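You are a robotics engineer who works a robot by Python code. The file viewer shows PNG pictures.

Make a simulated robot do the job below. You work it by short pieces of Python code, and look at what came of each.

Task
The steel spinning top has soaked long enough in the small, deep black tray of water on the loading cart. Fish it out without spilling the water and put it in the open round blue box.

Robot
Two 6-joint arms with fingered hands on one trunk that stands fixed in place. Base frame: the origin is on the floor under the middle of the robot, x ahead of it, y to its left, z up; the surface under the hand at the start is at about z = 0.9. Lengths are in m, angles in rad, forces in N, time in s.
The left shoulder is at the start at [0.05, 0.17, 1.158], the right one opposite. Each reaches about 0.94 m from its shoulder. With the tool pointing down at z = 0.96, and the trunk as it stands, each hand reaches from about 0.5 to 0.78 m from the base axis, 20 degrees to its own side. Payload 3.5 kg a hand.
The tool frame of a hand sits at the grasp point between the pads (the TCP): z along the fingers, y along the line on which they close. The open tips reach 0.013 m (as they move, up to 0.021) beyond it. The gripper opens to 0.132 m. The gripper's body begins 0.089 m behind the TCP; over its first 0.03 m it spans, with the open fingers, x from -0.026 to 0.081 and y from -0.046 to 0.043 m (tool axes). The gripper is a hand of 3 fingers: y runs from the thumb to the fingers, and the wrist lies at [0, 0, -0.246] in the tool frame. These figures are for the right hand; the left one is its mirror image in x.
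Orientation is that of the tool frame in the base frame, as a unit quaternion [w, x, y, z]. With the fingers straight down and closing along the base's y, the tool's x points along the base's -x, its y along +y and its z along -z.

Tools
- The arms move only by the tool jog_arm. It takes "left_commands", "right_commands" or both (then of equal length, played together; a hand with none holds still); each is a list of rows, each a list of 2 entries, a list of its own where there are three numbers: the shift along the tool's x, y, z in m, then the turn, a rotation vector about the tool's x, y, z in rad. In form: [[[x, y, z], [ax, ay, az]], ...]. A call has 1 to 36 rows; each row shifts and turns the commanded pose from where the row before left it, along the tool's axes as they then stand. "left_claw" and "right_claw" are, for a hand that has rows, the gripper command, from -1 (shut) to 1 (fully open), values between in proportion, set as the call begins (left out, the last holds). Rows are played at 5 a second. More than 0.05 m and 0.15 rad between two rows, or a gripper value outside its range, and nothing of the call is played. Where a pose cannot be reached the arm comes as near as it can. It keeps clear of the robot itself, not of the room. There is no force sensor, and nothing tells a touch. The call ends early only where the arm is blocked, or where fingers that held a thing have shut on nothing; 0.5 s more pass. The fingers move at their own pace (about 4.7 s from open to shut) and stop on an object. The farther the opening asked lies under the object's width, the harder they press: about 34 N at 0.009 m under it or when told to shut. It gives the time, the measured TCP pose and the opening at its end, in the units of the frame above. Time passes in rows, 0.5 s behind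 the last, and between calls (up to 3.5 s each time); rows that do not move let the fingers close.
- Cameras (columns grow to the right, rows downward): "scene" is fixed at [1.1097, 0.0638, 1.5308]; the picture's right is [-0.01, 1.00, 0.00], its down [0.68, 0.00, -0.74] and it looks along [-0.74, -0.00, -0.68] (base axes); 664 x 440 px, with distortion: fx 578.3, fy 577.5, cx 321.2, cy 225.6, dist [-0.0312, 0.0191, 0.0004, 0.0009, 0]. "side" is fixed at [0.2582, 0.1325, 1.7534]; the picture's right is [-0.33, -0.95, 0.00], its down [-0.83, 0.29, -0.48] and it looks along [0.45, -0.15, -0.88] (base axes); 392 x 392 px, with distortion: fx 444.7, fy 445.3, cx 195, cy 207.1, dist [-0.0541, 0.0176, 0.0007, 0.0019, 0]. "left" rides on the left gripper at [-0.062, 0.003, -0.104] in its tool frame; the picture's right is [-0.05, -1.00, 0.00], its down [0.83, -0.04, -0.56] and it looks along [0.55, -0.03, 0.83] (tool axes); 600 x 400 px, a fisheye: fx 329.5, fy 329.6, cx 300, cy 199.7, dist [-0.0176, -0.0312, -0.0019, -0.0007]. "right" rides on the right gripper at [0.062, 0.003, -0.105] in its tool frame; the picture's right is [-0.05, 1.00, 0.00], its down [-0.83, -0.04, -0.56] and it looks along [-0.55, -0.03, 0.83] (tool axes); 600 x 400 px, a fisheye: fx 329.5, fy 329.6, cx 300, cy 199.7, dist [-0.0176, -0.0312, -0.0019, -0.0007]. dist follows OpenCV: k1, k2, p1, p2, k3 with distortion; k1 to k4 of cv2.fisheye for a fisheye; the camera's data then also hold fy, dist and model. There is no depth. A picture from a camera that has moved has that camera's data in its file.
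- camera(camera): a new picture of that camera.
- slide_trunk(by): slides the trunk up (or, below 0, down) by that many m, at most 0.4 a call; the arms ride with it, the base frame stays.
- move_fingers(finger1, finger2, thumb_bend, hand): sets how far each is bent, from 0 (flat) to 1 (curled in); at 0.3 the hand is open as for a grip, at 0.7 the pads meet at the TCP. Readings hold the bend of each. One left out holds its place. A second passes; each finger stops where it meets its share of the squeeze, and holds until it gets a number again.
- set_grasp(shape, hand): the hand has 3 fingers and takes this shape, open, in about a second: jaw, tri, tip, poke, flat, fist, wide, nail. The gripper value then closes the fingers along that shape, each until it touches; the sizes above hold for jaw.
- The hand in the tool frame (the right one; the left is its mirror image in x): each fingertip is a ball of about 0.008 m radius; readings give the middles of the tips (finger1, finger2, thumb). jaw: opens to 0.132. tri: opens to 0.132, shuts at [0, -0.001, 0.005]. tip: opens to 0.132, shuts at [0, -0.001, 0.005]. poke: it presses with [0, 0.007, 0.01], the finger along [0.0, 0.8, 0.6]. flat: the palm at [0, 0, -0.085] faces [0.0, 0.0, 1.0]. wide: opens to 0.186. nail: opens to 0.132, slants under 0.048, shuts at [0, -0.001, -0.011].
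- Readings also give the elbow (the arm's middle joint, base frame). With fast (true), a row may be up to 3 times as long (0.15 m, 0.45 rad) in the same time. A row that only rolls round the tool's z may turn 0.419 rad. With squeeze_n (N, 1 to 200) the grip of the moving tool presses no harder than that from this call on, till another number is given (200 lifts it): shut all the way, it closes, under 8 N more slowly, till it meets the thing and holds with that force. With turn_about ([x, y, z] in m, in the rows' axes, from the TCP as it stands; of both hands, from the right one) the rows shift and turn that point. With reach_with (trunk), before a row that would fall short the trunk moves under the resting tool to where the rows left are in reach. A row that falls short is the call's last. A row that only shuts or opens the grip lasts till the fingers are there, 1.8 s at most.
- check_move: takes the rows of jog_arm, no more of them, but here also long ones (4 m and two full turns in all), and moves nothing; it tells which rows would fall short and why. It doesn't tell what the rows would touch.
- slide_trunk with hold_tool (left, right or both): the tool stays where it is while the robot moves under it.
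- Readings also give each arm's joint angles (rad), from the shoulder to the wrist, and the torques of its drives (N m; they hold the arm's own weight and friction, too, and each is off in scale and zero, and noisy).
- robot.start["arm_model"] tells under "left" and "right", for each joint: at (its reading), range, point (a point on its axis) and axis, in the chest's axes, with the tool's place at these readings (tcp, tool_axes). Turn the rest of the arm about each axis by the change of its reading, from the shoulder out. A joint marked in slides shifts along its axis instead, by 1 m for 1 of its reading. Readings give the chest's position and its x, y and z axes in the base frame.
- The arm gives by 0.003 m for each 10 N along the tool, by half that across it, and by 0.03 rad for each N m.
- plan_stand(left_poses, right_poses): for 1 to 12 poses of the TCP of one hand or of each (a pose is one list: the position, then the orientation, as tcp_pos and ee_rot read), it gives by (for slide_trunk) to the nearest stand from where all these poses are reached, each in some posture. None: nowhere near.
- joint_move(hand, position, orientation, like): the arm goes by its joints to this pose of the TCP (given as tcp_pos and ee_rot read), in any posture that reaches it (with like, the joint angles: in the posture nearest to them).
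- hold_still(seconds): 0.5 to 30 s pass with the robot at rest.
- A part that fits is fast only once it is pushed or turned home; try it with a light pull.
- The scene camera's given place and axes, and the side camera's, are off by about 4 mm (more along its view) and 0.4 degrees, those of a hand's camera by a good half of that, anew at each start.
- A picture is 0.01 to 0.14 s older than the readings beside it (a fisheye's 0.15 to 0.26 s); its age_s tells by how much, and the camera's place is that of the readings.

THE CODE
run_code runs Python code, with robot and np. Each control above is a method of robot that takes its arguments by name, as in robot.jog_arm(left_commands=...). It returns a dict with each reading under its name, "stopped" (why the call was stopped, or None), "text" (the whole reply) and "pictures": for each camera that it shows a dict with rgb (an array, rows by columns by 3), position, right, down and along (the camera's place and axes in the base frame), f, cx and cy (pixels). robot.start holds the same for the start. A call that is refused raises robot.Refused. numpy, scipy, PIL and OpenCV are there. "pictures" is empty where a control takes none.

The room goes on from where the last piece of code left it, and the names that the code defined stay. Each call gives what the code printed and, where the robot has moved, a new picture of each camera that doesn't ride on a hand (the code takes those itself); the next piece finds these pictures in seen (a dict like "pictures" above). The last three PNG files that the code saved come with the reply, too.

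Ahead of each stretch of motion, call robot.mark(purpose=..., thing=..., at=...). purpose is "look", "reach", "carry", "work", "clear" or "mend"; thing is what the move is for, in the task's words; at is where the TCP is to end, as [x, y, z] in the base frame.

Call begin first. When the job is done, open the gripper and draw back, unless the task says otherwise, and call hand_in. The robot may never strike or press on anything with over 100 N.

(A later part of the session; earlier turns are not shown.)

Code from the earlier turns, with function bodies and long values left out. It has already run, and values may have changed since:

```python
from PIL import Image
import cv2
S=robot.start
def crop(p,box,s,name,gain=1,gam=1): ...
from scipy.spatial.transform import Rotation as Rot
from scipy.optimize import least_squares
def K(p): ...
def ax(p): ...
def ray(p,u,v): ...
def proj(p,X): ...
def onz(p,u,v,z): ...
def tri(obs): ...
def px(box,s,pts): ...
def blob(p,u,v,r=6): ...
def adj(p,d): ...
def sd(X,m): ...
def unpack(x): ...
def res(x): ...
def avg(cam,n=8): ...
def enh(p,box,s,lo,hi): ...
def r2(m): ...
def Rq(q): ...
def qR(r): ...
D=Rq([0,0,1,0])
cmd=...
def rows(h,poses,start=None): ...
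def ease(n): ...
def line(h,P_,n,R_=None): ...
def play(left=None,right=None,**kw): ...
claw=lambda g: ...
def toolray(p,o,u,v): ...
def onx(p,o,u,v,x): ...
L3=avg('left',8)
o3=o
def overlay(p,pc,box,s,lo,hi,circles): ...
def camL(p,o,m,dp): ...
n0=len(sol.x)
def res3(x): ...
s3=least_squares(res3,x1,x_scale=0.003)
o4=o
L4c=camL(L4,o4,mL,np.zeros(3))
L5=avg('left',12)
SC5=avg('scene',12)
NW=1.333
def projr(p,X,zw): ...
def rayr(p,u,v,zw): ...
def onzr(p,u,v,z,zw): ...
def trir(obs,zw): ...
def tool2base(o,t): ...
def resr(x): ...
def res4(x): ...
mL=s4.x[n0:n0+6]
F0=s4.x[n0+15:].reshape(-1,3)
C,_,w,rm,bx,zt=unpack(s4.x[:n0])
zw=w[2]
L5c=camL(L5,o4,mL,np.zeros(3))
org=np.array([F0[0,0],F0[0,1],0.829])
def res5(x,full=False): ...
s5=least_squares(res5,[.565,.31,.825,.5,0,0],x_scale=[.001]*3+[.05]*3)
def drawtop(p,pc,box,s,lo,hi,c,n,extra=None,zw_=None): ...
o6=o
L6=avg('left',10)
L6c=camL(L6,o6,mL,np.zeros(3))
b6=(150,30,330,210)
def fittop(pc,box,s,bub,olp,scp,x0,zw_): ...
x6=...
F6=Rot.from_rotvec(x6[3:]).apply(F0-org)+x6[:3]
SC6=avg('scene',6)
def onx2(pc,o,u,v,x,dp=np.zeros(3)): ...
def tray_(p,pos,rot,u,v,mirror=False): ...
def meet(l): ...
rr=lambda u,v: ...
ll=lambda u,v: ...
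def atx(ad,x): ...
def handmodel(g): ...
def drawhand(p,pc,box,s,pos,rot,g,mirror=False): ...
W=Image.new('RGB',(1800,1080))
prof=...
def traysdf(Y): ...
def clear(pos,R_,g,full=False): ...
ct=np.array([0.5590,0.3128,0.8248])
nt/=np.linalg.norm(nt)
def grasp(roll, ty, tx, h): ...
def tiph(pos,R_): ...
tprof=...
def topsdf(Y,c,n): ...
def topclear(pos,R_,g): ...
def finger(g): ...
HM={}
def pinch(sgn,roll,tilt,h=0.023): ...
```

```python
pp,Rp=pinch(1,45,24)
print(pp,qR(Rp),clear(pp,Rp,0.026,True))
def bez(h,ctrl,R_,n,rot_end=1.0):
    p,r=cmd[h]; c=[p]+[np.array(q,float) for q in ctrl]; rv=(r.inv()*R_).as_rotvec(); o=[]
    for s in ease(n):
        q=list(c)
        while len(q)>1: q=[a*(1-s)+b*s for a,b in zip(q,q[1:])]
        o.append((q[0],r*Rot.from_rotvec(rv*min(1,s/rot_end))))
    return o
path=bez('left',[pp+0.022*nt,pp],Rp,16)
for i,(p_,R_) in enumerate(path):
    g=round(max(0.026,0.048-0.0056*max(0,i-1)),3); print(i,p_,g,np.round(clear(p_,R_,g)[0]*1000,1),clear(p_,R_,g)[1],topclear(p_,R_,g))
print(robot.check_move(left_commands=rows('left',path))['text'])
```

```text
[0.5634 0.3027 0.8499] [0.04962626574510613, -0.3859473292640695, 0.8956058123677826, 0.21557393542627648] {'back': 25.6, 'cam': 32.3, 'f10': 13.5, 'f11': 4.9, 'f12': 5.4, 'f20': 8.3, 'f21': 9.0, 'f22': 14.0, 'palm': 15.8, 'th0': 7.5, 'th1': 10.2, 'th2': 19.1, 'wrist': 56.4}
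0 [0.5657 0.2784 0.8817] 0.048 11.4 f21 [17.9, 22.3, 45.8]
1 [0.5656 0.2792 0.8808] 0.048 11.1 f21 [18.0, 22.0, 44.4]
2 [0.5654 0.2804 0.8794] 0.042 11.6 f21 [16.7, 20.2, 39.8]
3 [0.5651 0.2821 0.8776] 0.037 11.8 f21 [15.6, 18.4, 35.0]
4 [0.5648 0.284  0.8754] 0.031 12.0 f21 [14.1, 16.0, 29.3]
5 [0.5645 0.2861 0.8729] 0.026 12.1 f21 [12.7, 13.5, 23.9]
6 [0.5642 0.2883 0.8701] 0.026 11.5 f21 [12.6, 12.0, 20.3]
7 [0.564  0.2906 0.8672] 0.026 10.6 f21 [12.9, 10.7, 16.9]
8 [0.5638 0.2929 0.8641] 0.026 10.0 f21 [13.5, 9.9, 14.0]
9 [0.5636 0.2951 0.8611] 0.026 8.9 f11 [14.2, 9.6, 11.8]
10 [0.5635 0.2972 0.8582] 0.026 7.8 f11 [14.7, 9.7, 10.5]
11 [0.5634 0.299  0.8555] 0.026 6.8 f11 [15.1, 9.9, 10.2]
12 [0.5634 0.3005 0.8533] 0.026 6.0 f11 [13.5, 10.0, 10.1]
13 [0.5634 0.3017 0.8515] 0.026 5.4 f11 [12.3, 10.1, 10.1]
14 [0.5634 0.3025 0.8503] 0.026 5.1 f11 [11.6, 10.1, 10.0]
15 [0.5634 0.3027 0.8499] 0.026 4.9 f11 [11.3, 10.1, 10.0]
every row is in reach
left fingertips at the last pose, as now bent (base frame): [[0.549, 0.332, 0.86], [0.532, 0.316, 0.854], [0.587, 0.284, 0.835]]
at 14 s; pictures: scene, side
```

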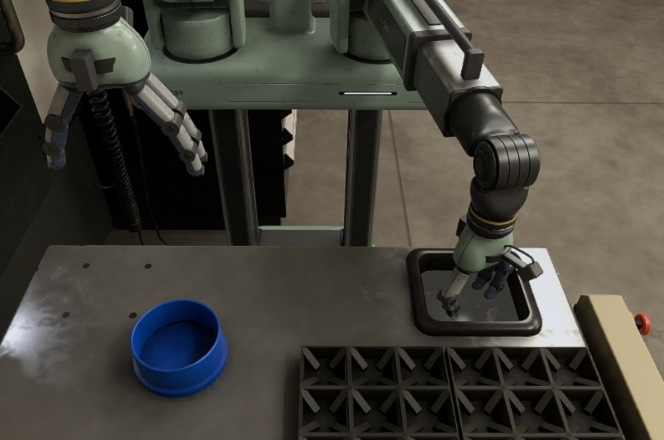

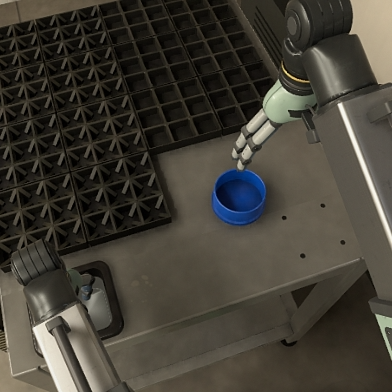

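```python
robot.mark(purpose='reach',thing='steel spinning top',at=pp.tolist())
o=play(path,left_claw=claw(0.026)); o7=o
L7=avg('left',16); L7c=camL(L7,o7,mL,np.zeros(3)); crop(L7,(0,0,600,400),2,'a.png',1,0.7)
b7=(220,90,380,250)
W=Image.new('RGB',(1920,960)); W.paste(enh(L7,b7,6,40,95),(0,0)); W.paste(drawtop(L7,L7c,b7,6,45,75,ct,nt,F6),(960,0)); W.save('b.png')
SC7=avg('scene',10); SD7=avg('side',10)
W=Image.new('RGB',(1950,900)); W.paste(drawtop(SC7,C['SC'],(445,275,515,335),15,35,100,ct,nt),(0,0)); W.paste(drawtop(SD7,C['SD'],(45,270,120,345),12,30,130,ct,nt),(1050,0)); W.save('c.png')
```

```text
stopped None
time: 17.3
left_tcp_pos: [0.5637, 0.3016, 0.8507]
left_ee_rot: [0.05, -0.387, 0.895, 0.215]
left_finger_gap: 0.0261
left_shape: tip
left_bend: [0.62, 0.62, 0.62]
left_fingertips: [[-0.0119, 0.0215, 0.0054], [0.0124, 0.021, 0.0051], [0.0006, -0.0217, 0.0037]]
left_joint angles: [0.052, 1.414, 0.0, 0.12, -0.445, -1.482, 2.391]
left_joint torques: [-0.35, 14.98, -0.29, -4.89, -0.44, -0.29, 0.08]
left_elbow: [0.4821, 0.1908, 1.0887]
left joints allow a turn about the tool's z of: [5.411, -0.524]
trunk travel left (down, up): [-0.643, 0.067]
chest position: [-0.0001, 0.0007, 1.1566]
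chest axes: [[1.0, 0.0, -0.0002], [0.0, 1.0, -0.0001], [0.0002, 0.0001, 1.0]]
at 17 s; pictures: scene, side, a.png, b.png, c.png
```

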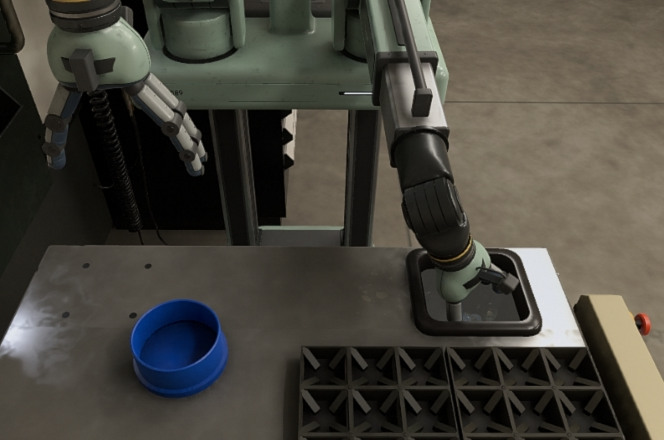

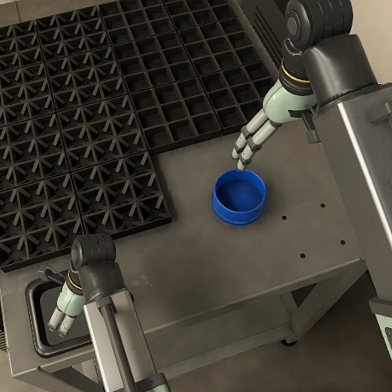

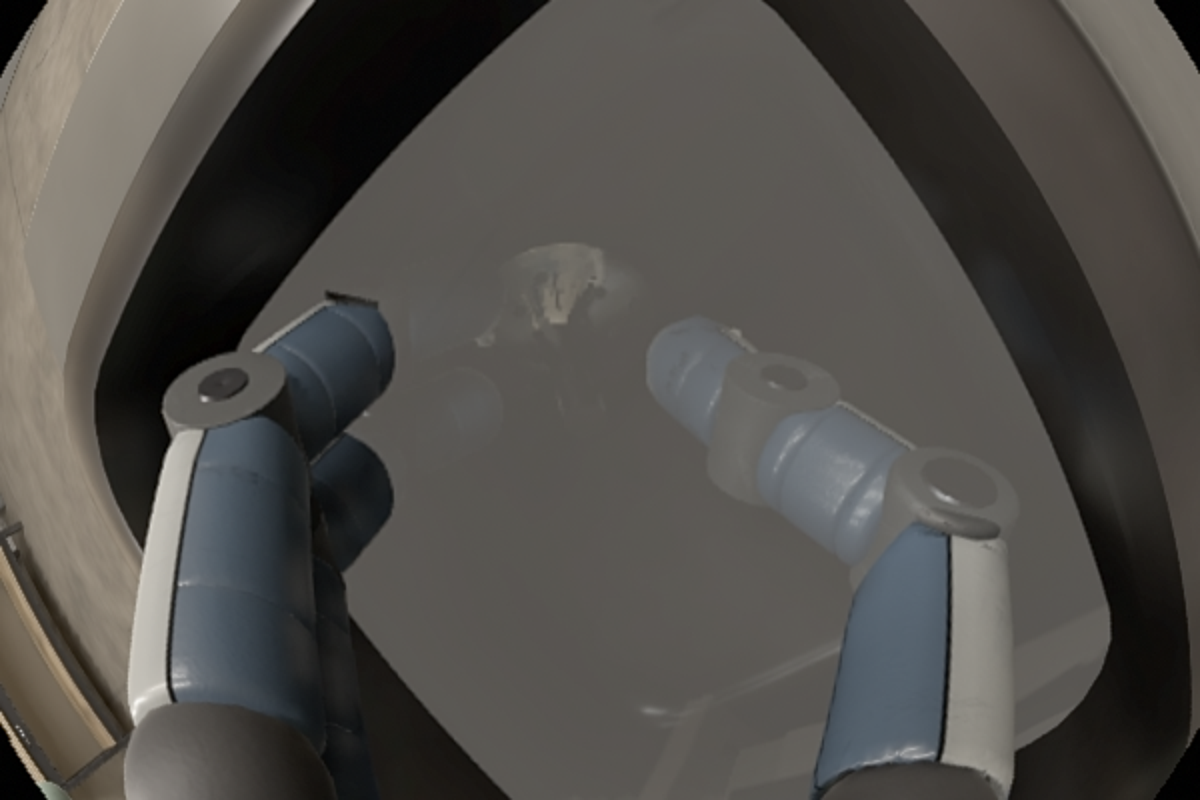

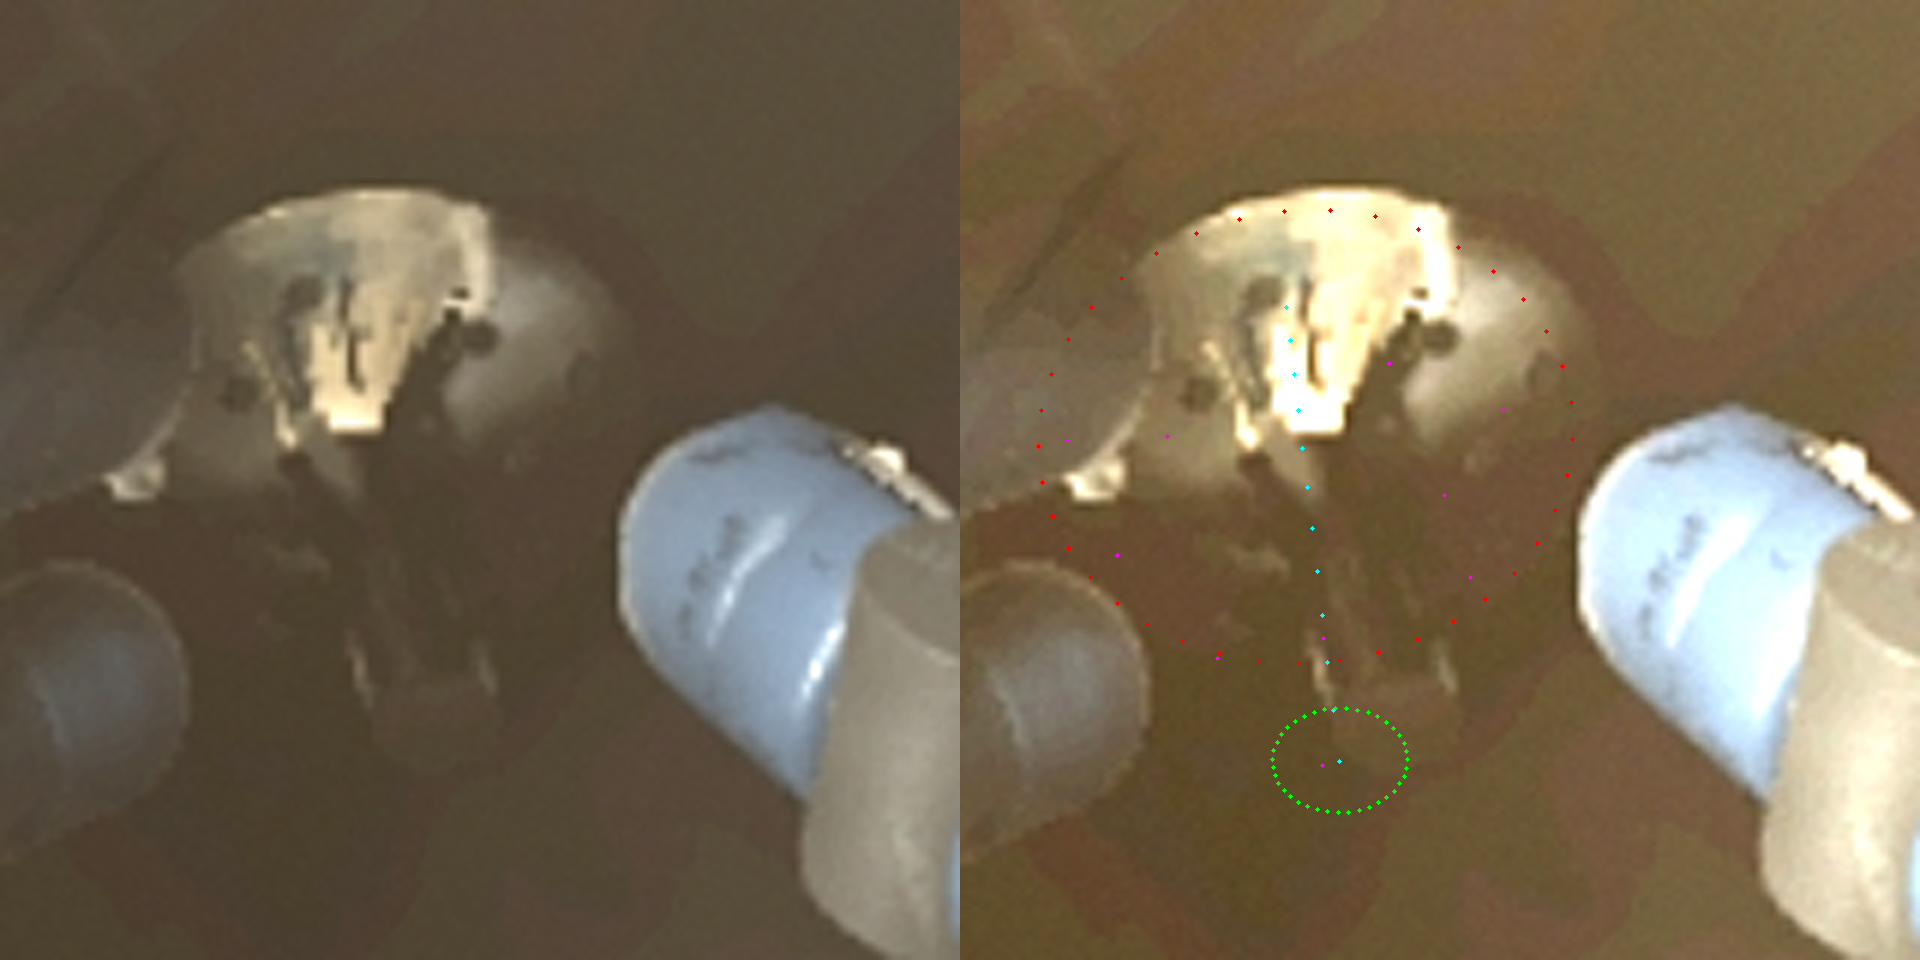

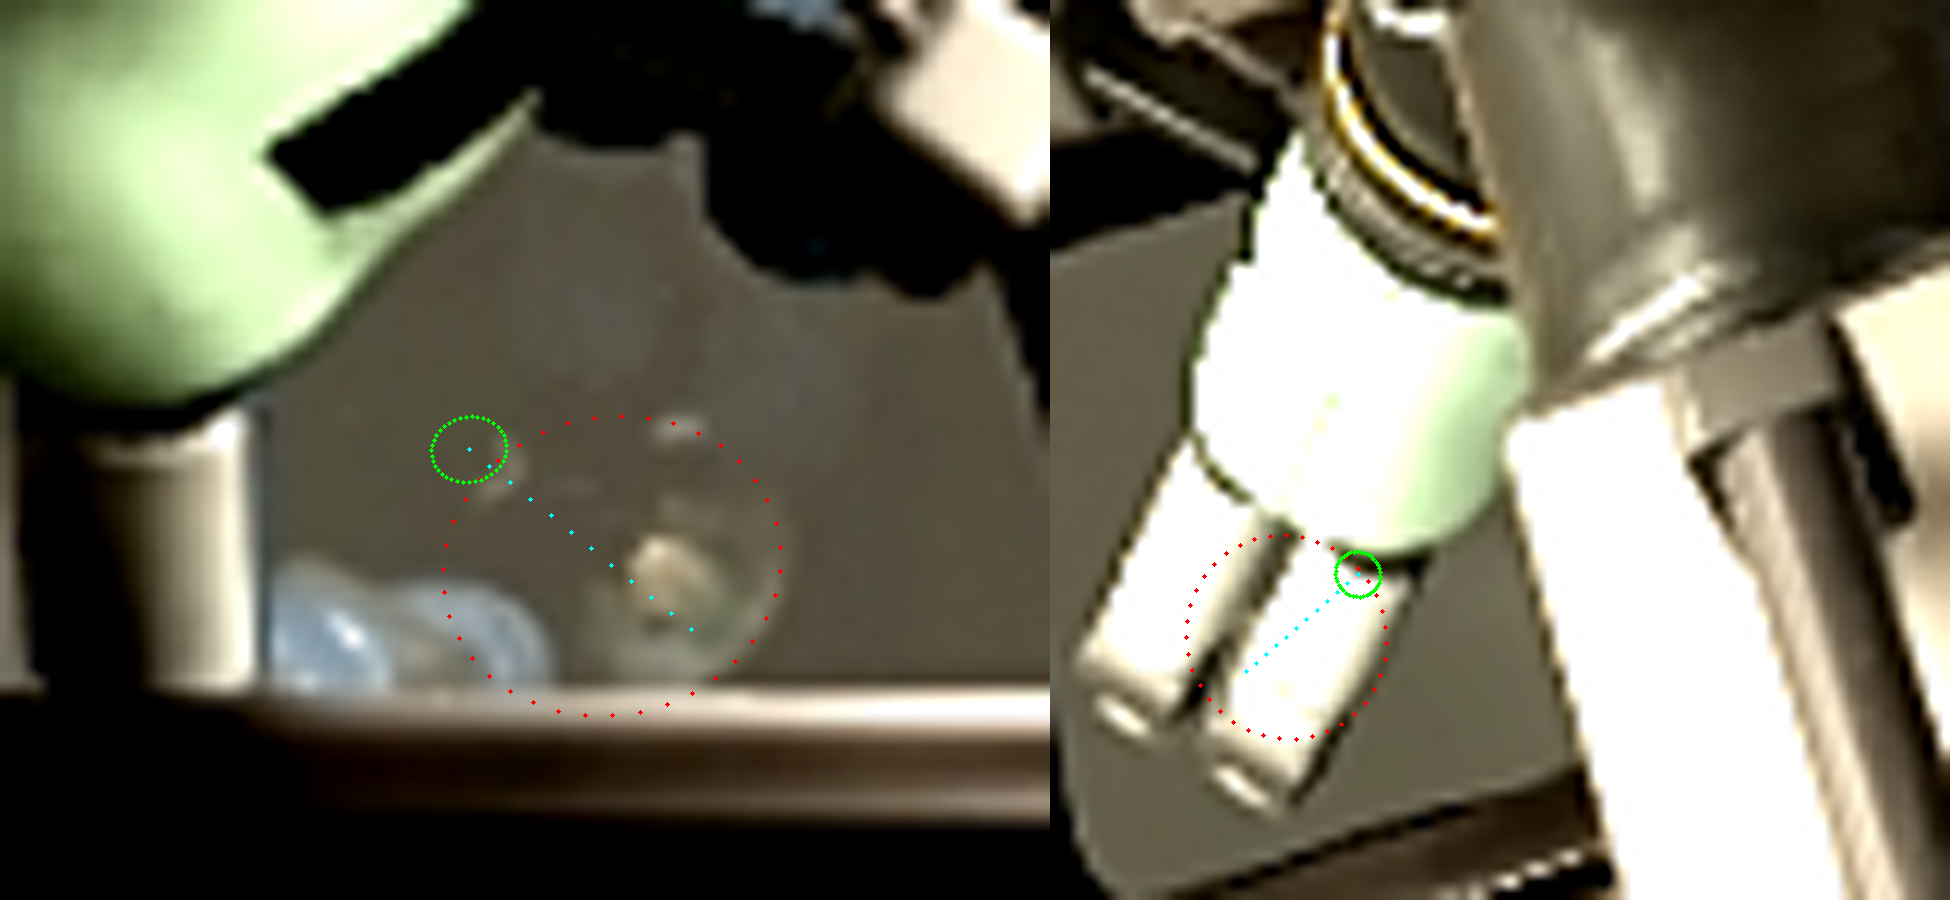

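```python
wl7=px((0,0),2,[(250,333),(330,228),(430,113),(530,15),(800,35),(900,170),(1000,330),(1080,500),(1100,680),(1050,728),(400,675),(480,765)])
f=least_squares(lambda z:[sd(onz(L7c,*uv,z[0]),w) for uv in wl7],[0.884]); zw7=f.x[0]; print('water',zw7,f.fun.round(4))
scp=px((445,275),15,[(787,530),(770,625),(730,675)])
x7,n7=fittop(L7c,b7,6,{1:(480,337),2:(585,372),3:(515,460),9:(238,394),0:(435,728)},[(185,262),(270,205),(370,188),(480,205),(570,255),(630,330)],scp,x6,zw7)
R7=Rq(o7['left_ee_rot']); p7=np.array(o7['left_tcp_pos'])
def intool(c,n):
    c_=R7.inv().apply(c-p7); n_=R7.inv().apply(n); h=(0.0045-c_[2])/n_[2]; return c_+h*n_,h,n_
print(intool(x7[:3],n7))
st,er=trir([(L7c,*px(b7,6,[(435,728)])[0]),(C['SC'],*px((445,275),15,[(472,462)])[0])],zw7); print('stem end',st,er,R7.inv().apply(st-p7))
for k,u6,u7 in((1,(560,347),(480,337)),(2,(650,348),(585,372)),(9,(385,458),(238,394)),('x',(413,360),(303,295))):
    print(k,trir([(L7c,*px(b7,6,[u7])[0]),(L6c,*px(b6,6,[u6])[0])],zw7))
T7=np.array([tool2base(o7,t) for t in([-.012,.021,.005],[.012,.021,.005],[0,-.022,.004])])
sph=np.random.default_rng(0).normal(size=(400,3)); sph/=np.linalg.norm(sph,axis=1)[:,None]
im=np.array(drawtop(L7,L7c,(200,90,380,250),7,45,72,x7[:3],n7,Rot.from_rotvec(x7[3:]).apply(F0-org)+x7[:3],zw7))
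for t,r_ in zip(T7,(.008,.008,.0085)):
    uv=((projr(L7c,t+r_*sph,zw7)+.5-(200,90))*7).astype(np.int32); cv2.polylines(im,[cv2.convexHull(uv)],True,(255,255,0),1)
Image.fromarray(im).save('a.png')
```

```text
water 0.8833580514254493 [-0.0004 -0.0003  0.      0.0003  0.0035  0.003   0.0031  0.0034  0.0023
  0.0006 -0.0013 -0.0015]
[ 0.561   0.314   0.8222  0.6408 -0.0414  0.0665] [-1.3 -0.6 -0.6  1.4  0.7  0.3  1.8  1.5 -0.7  0.9 -0.9 -0.  -0.6 -0.8
 -0.4  0.8  0.9 -1.  -1.9] [-0.018  -0.5985  0.8009] 36.785298096091026
(array([ 0.0066, -0.0024,  0.0045]), np.float64(0.027385392480495773), array([ 0.2095, -0.0736, -0.975 ]))
stem end [0.5637 0.2948 0.8559] [array([-1.2,  2.5]), array([0.4, 0.5])] [ 0.0032 -0.0023 -0.0076]
1 (array([0.5684, 0.3133, 0.8193]), [array([-2.1,  3.2]), array([ 1. , -3.1])])
2 (array([0.5719, 0.3074, 0.8151]), [array([-2.1,  3.1]), array([ 1. , -3.1])])
9 (array([0.5553, 0.319 , 0.8292]), [array([-1.8,  3.5]), array([ 0.6, -3.3])])
x (array([0.5624, 0.3218, 0.8273]), [array([-2. ,  3.3]), array([ 0.8, -3.2])])
at 17 s; pictures: a.png
```

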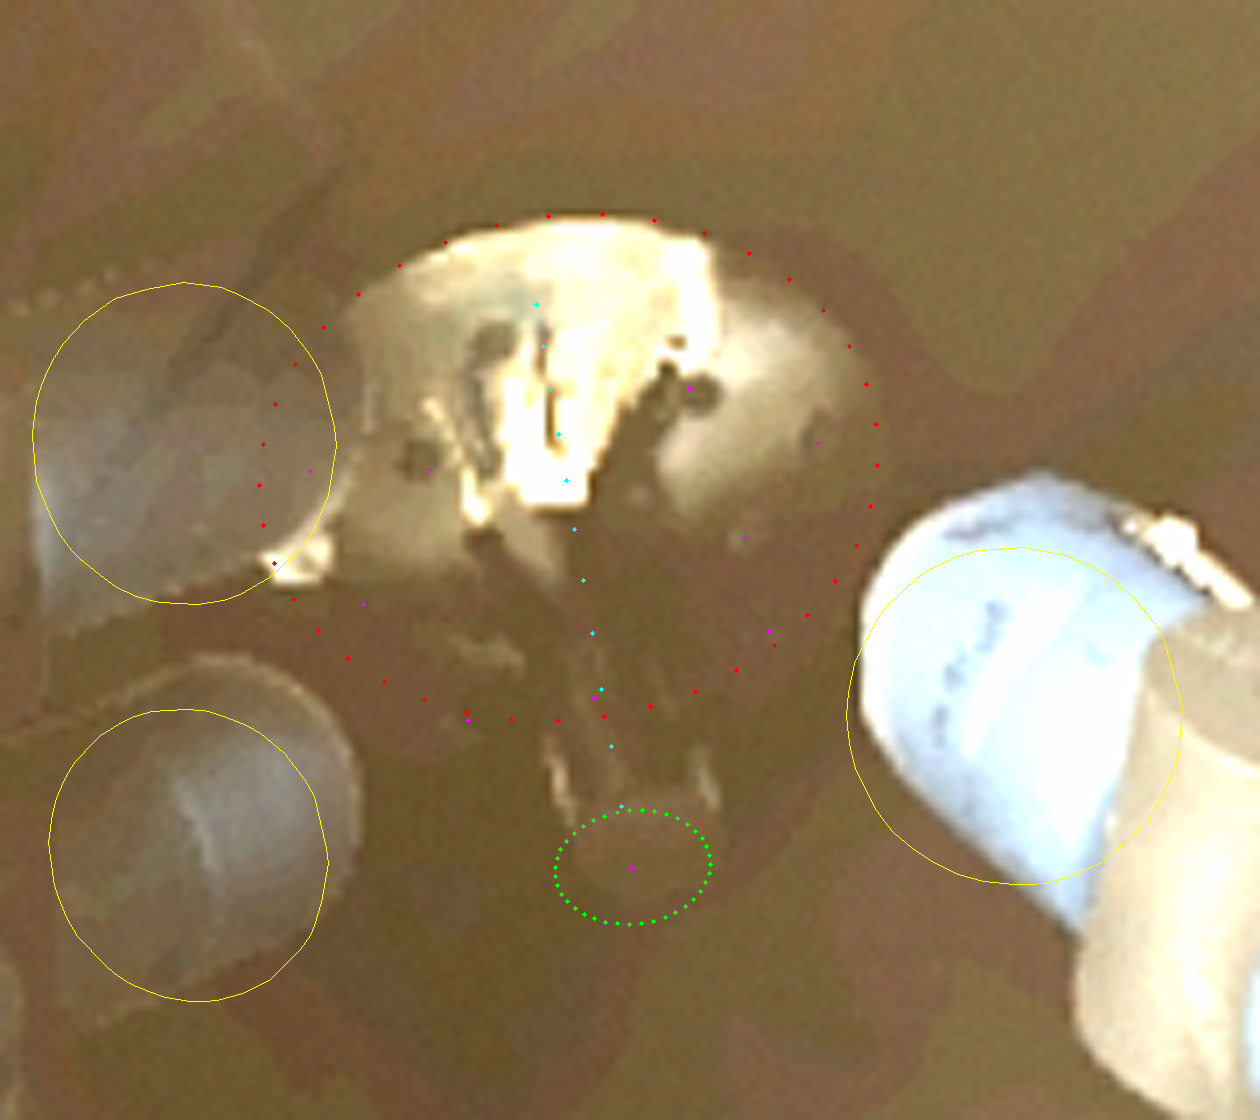

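```python
def projr(p,X,zw):
    X=np.atleast_2d(np.array(X,float)).copy(); X[:,2]=np.where(X[:,2]<zw,zw-(zw-X[:,2])/NW,X[:,2]); return proj(p,X)
def rayr(p,u,v,zw):
    d=ray(p,u,v)*[1,1,NW]; return onz(p,u,v,zw),d/np.linalg.norm(d)
for t,ob in (([-.012,.032,.005],(412-425,310-286)),([.012,.032,.005],(422-434,422-391)),([0,-.033,.004],(773-765,385-354))):
    Xt=tool2base(o4,t); print(2*(projr(L4c,Xt,0.884)-proj(L4c,Xt)),ob)
F0=s3.x[n0+15:].reshape(-1,3).copy(); F0[:,2]=0.882-(0.882-F0[:,2])*NW; org=np.array([F0[0,0],F0[0,1],0.882-(0.882-0.8465)*NW]); print(F0[:,2],org)
x6,n6=fittop(L6c,b6,6,{1:(560,347),2:(650,348),3:(608,432),9:(385,458)},[(255,500),(268,420),(330,328),(420,262),(520,244),(610,255),(680,310),(703,385),(680,480)],scp,s5.x,zw)
x7,n7=fittop(L7c,b7,6,{1:(480,337),2:(585,372),3:(515,460),9:(238,394),0:(435,728)},[(185,262),(270,205),(370,188),(480,205),(570,255),(630,330)],scp,x6,zw7)
print(intool(x6[:3],n6),intool(x7[:3],n7))
st,er=trir([(L7c,*px(b7,6,[(435,728)])[0]),(C['SC'],*px((445,275),15,[(472,462)])[0])],zw7); print('stem end',st,er,R7.inv().apply(st-p7))
for k,u6,u7 in((1,(560,347),(480,337)),(2,(650,348),(585,372)),(9,(385,458),(238,394)),('x',(413,360),(303,295))):
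    print(k,trir([(L7c,*px(b7,6,[u7])[0]),(L6c,*px(b6,6,[u6])[0])],zw7))
im=np.array(drawtop(L7,L7c,(200,90,380,250),7,45,72,x7[:3],n7,Rot.from_rotvec(x7[3:]).apply(F0-org)+x7[:3],zw7))
for t,r_ in zip(T7,(.008,.008,.0085)):
    uv=((projr(L7c,t+r_*sph,zw7)+.5-(200,90))*7).astype(np.int32); cv2.polylines(im,[cv2.convexHull(uv)],True,(255,255,0),1)
Image.fromarray(im).save('a.png')
im=np.array(crop(L3,(160,100,440,240),5,None,1,0.7))
for t,r_ in zip(([-.012,.032,.005],[.012,.032,.005],[0,-.033,.004]),(.008,.008,.0085)):
    uv=((proj(camL(L3,o3,mL,np.zeros(3)),tool2base(o3,t)+r_*sph)+.5-(160,100))*5).astype(np.int32); cv2.polylines(im,[cv2.convexHull(uv)],True,(255,255,0),1)
Image.fromarray(im).save('b.png')
```

```text
[[-12.8178  21.4361]] (-13, 24)
[[-10.2172  26.2021]] (-12, 31)
[[ 9.72   24.6342]] (8, 31)
[0.8649 0.8385 0.8393 0.8407 0.8409 0.8408 0.8405 0.8415 0.841  0.8416] [0.5653 0.2787 0.8347]
[ 0.5592  0.3132  0.8296  0.5914 -0.0694  0.0998] [-1.6 -0.4  0.3  1.3  2.2  0.7  0.7  0.9  0.7 -0.7 -1.4 -0.4 -1.  -0.1
  0.2  0.2  0.6  1.2  0.5  0.2] [-0.0366 -0.5595  0.828 ] 34.10387467365508
[ 0.5626  0.3144  0.8289  0.7317 -0.1073  0.0219] [-1.3 -0.7 -0.7  1.7  0.3 -0.1  2.3  2.  -1.1  1.6 -1.5 -0.1 -0.3 -0.7
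 -0.7  0.5  1.3 -0.8 -2.3] [-0.0901 -0.6679  0.7388] 42.36945864518125
(array([0.0046, 0.0024, 0.0045]), np.float64(0.020219261891183563), array([ 0.1892, -0.0271, -0.9816])) (array([ 0.0048, -0.0009,  0.0045]), np.float64(0.02195270802881809), array([ 0.322 , -0.0857, -0.9429]))
stem end [0.5648 0.2947 0.8611] [array([-1.3,  3.7]), array([0.6, 0.7])] [ 0.0012 -0.0014 -0.0124]
1 (array([0.5684, 0.3133, 0.8211]), [array([-1.9,  3.1]), array([ 0.8, -3. ])])
2 (array([0.5719, 0.3075, 0.8164]), [array([-2. ,  3.1]), array([ 0.9, -3. ])])
9 (array([0.5556, 0.319 , 0.8325]), [array([-1.5,  3.2]), array([ 0.4, -3. ])])
x (array([0.5626, 0.3218, 0.8301]), [array([-1.7,  3.1]), array([ 0.7, -3. ])])
at 17 s; pictures: a.png, b.png
```

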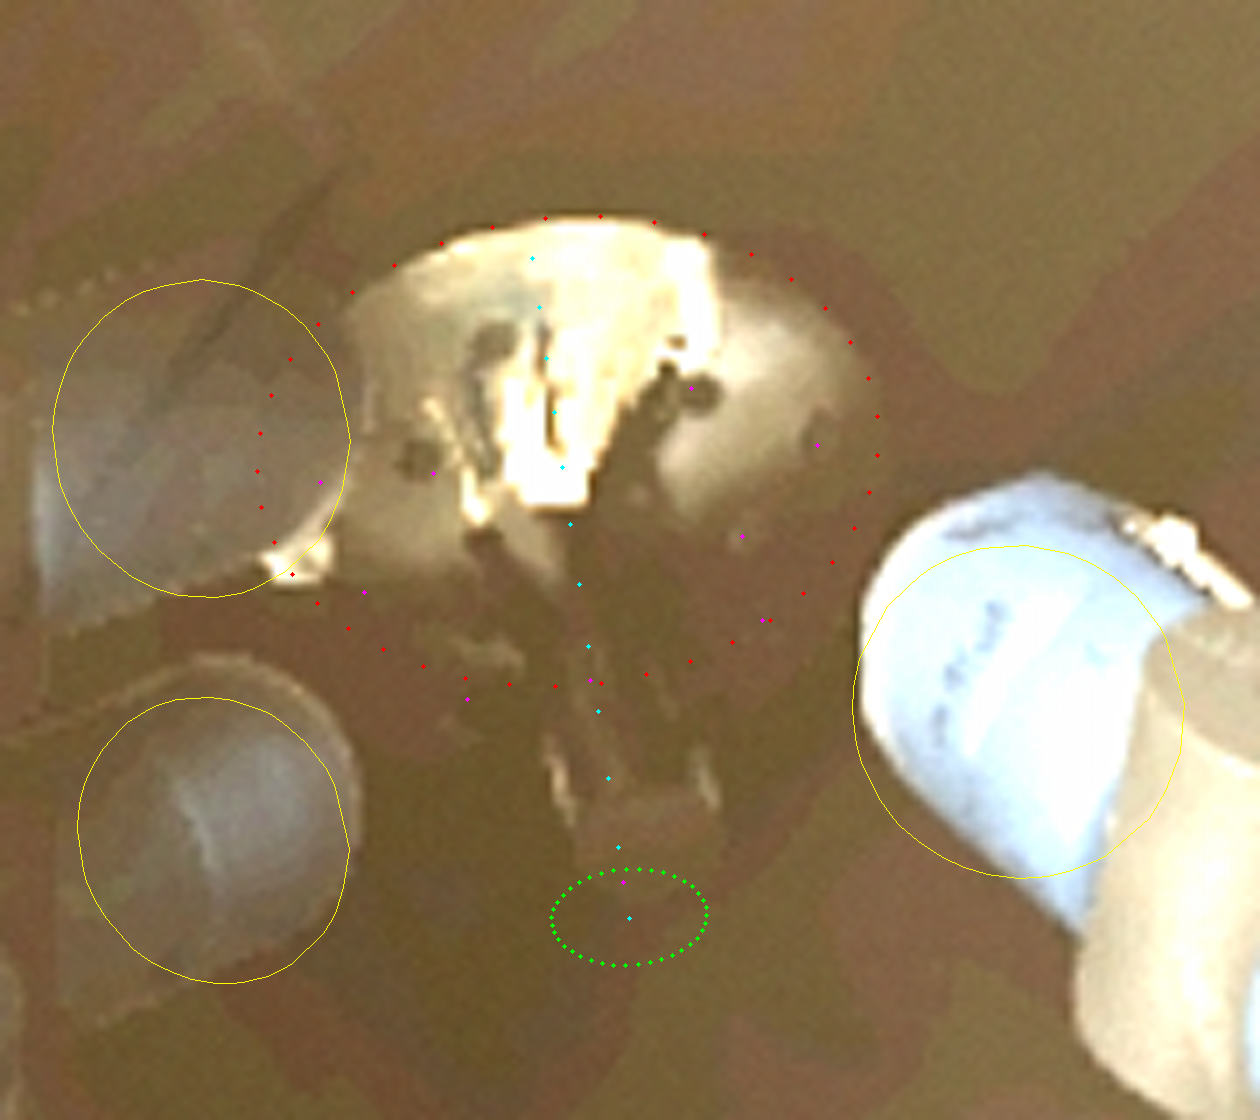

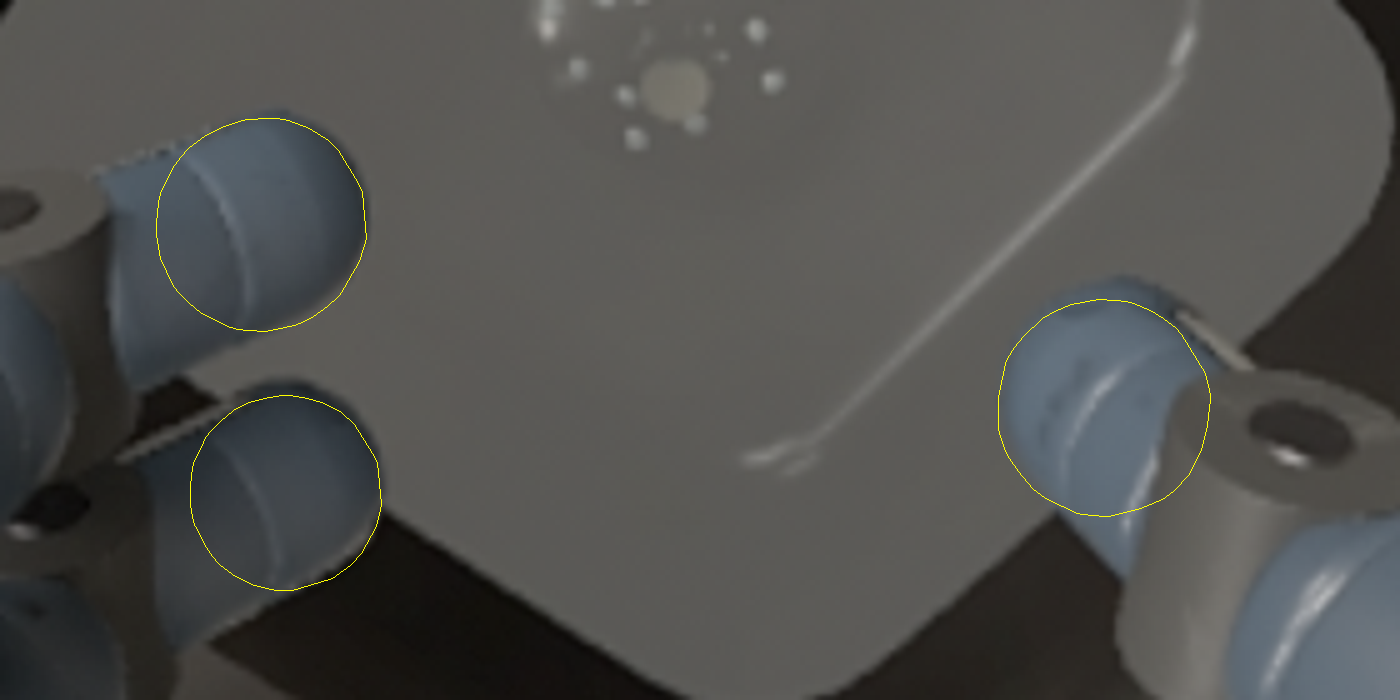

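```python
def app(p,X,zw,mode):
    X=np.atleast_2d(np.array(X,float)).copy(); c=p['position']; h=c[2]-zw; d=np.maximum(zw-X[:,2],0)
    if mode=='par': k=1/NW
    else:
        if mode=='ctr': a=np.linalg.norm(c[:2]-w[:2])
        else:
            rr=np.linalg.norm(X[:,:2]-c[:2],axis=1); lo=np.zeros_like(rr); hi=rr.copy()
            for _ in range(40):
                a=(lo+hi)/2; s=a/np.hypot(a,h)/NW; f=a+d*s/np.sqrt(1-s*s)-rr; hi=np.where(f>0,a,hi); lo=np.where(f>0,lo,a)
        s=a/np.hypot(a,h); k=np.sqrt(1-s*s)/np.sqrt(NW**2-s*s)
    X[:,2]+=d*(1-k); return X
def tipsov(p,pc,o,g,box,s,lo,hi,zw_):
    im=np.array(enh(p,box,s,lo,hi))
    for t,r_ in zip(([-.012,g/2+.008,.005],[.012,g/2+.008,.005],[0,-g/2-.009,.004]),(.008,.008,.0088)):
        for m,col in(('par',(255,255,0)),('ex',(255,0,0))):
            uv=((proj(pc,app(pc,tool2base(o,t)+r_*sph,zw_,m))+.5-box[:2])*s).astype(np.int32); cv2.polylines(im,[cv2.convexHull(uv)],True,col,1)
    return Image.fromarray(im)
bb=(455,275,505,325)
W=Image.new('RGB',(1950,650))
for i,(p,oo,g) in enumerate(((SC6,o6,.048),(SC5,o4,.048),(SC7,o7,.026))): W.paste(tipsov(p,C['SC'],oo,g,bb,13,40,80,0.884),(650*i,0))
W.save('a.png')
tipsov(L5,L5c,o4,.048,(170,115,430,250),6,40,100,0.884).save('b.png')
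tipsov(L6,L6c,o6,.048,(170,105,430,240),6,10,110,0.883).save('c.png')
```

```text
at 17 s; pictures: a.png, b.png, c.png
```

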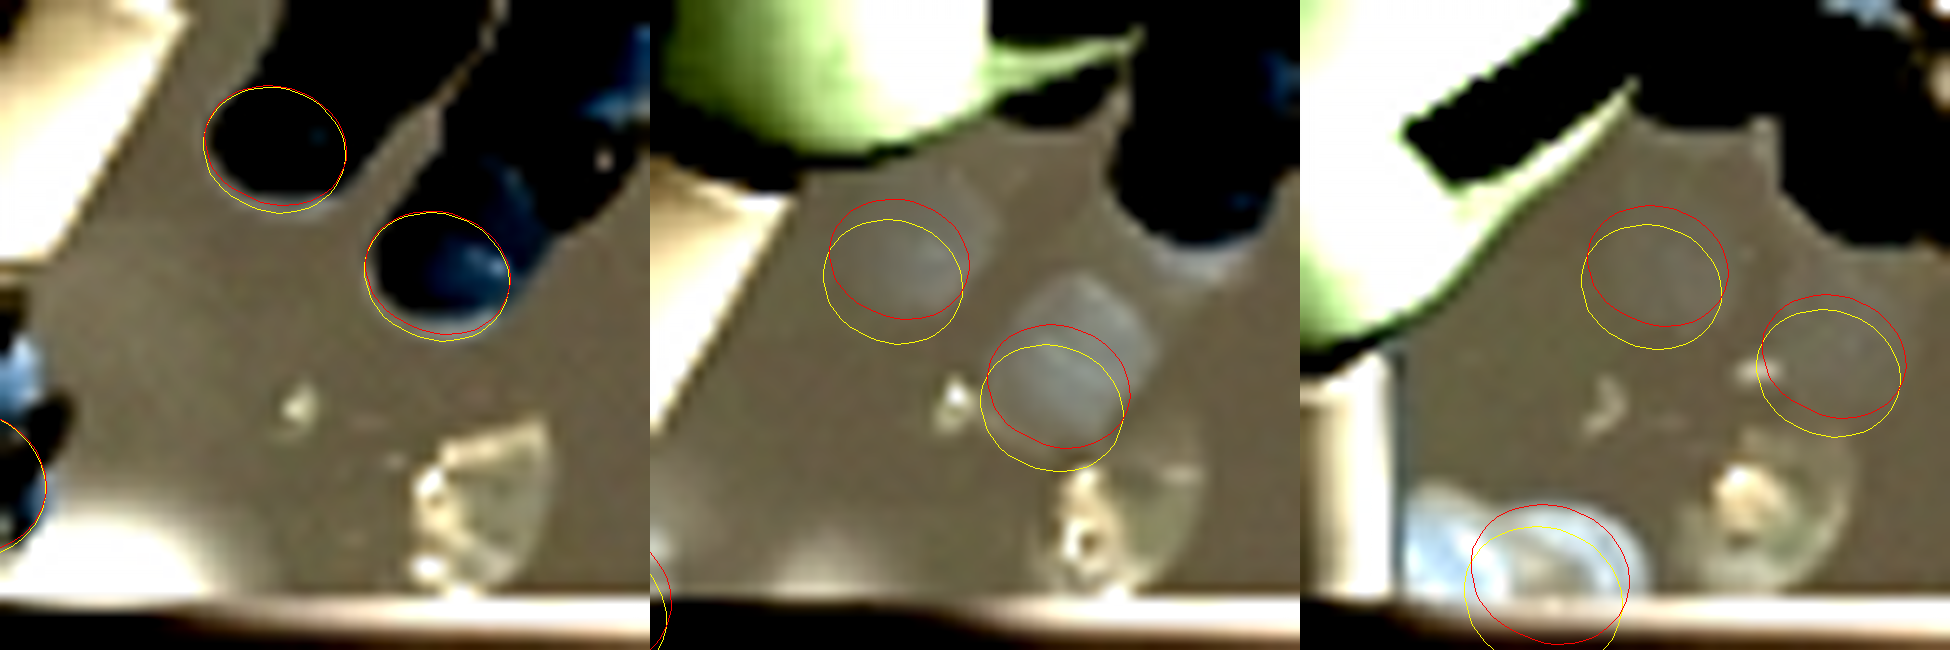

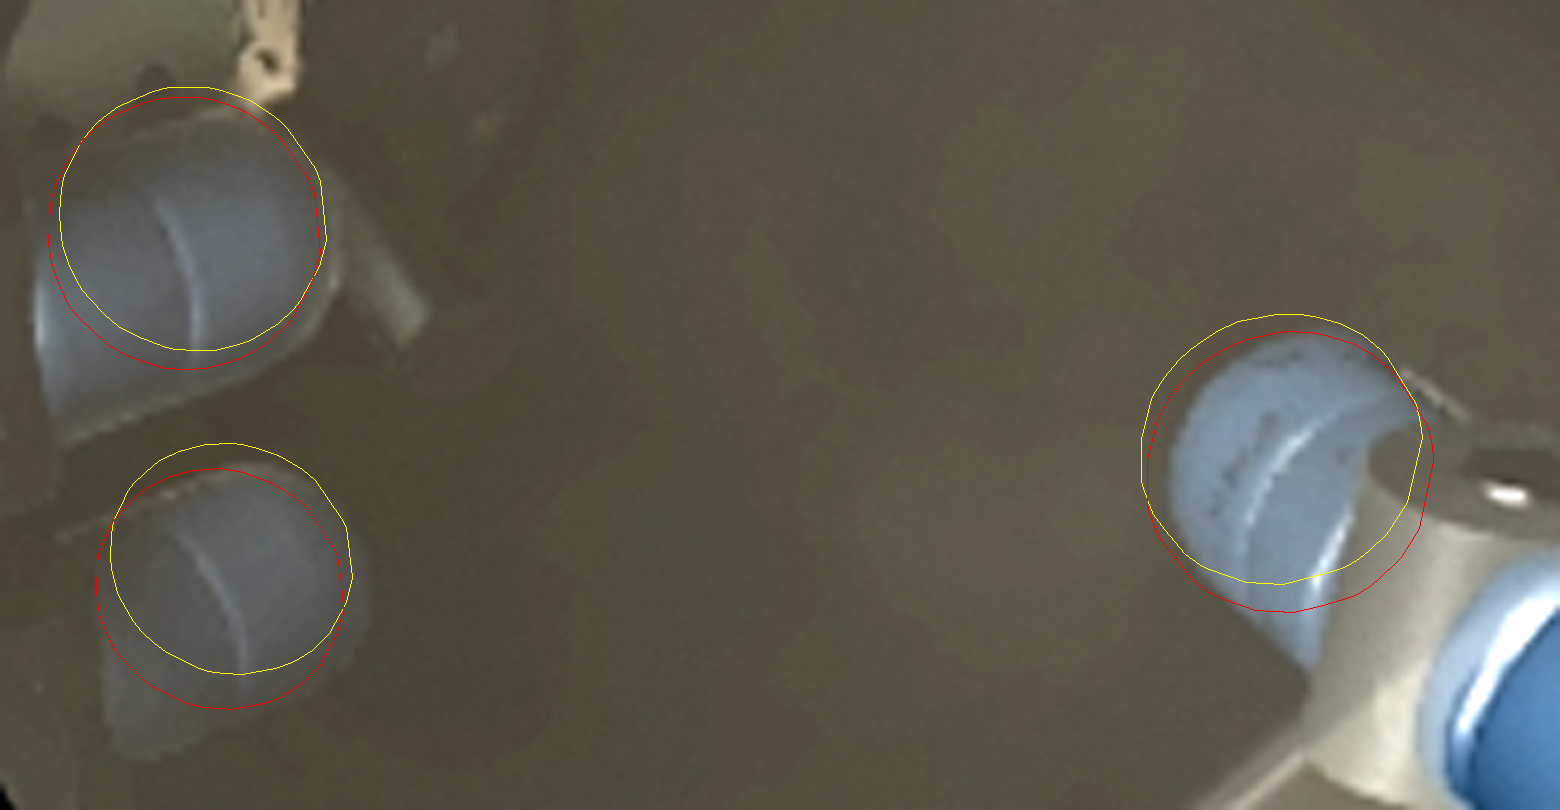

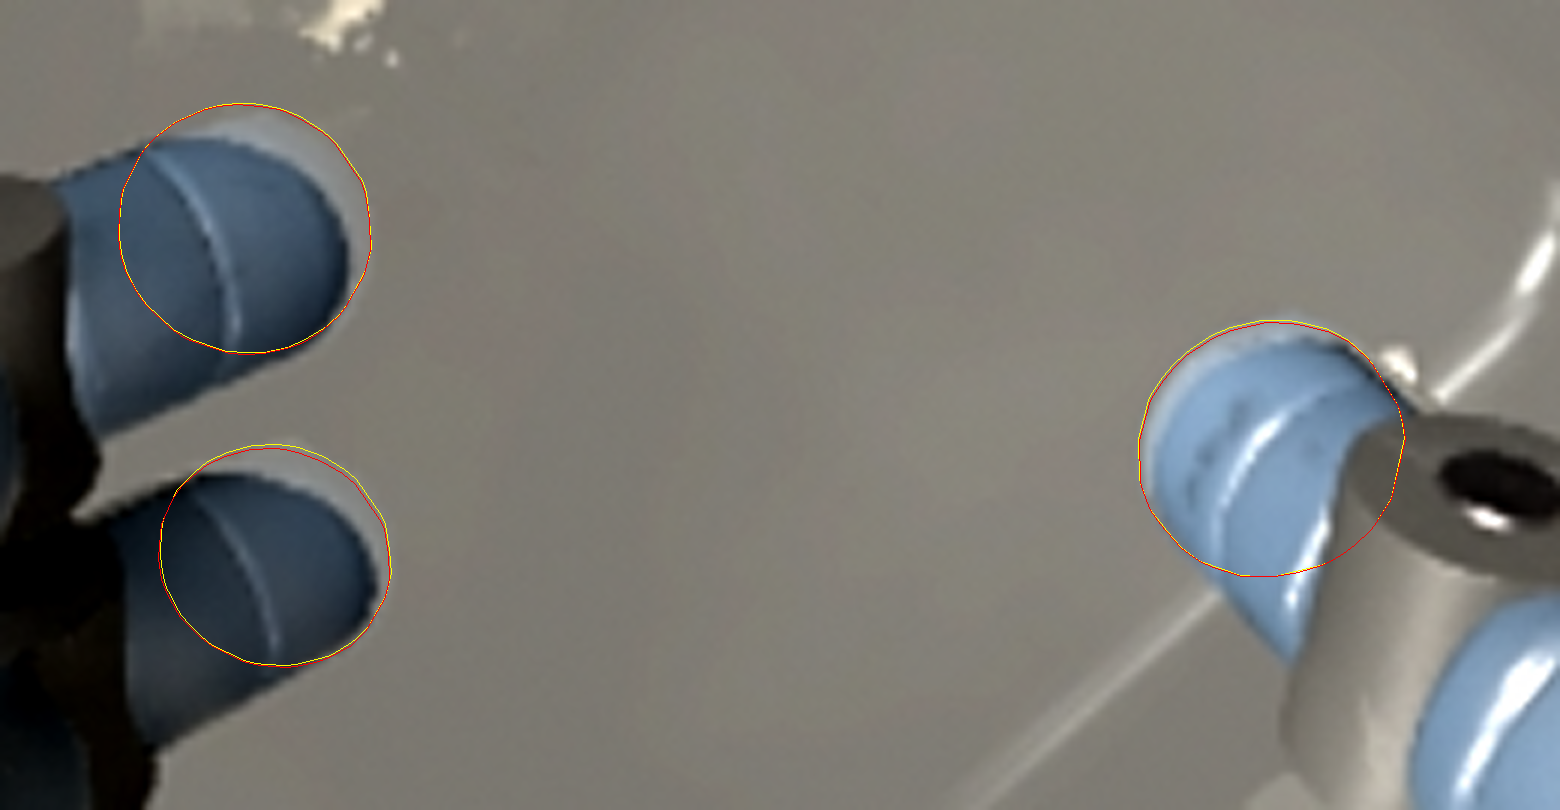

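```python
def projr(p,X,zw): return proj(p,app(p,X,zw,'ex'))
def rayr(p,u,v,zw):
    d=ray(p,u,v); a=onz(p,u,v,zw); t=d[:2]/NW; return a,np.r_[t,-np.sqrt(1-t@t)]
pq=pp-0.0012*nt
robot.mark(purpose='reach',thing='steel spinning top',at=pq.tolist())
path=line('left',pq,2)+[(pq,Rp)]*7
o=play(path,left_claw=-1,squeeze_n=7.5); o8=o
L8=avg('left',12); L8c=camL(L8,o8,mL,np.zeros(3))
W=Image.new('RGB',(1920,960)); W.paste(enh(L7,b7,6,40,85),(0,0)); W.paste(enh(L8,b7,6,40,85),(960,0)); W.save('b.png')
SC8=avg('scene',10); enh(SC8,(445,275,515,335),15,35,100).save('c.png')
```

```text
stopped None
time: 20.1
left_tcp_pos: [0.5642, 0.3016, 0.8503]
left_ee_rot: [0.05, -0.387, 0.895, 0.215]
left_finger_gap: 0.0
left_shape: tip
left_bend: [0.72, 0.69, 0.7]
left_fingertips: [[-0.0118, 0.003, 0.0034], [0.0115, 0.0102, 0.0065], [-0.0005, -0.0057, 0.0038]]
left_joint angles: [0.052, 1.412, 0.0, 0.12, -0.445, -1.482, 2.391]
left_joint torques: [-0.17, 14.94, -0.19, -4.94, -0.39, -0.14, 0.08]
left_elbow: [0.4821, 0.1908, 1.0887]
left joints allow a turn about the tool's z of: [5.411, -0.524]
trunk travel left (down, up): [-0.643, 0.067]
chest position: [-0.0001, 0.0007, 1.1566]
chest axes: [[1.0, 0.0, -0.0002], [0.0, 1.0, -0.0001], [0.0002, 0.0001, 1.0]]
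at 20 s; pictures: scene, side, b.png, c.png
```

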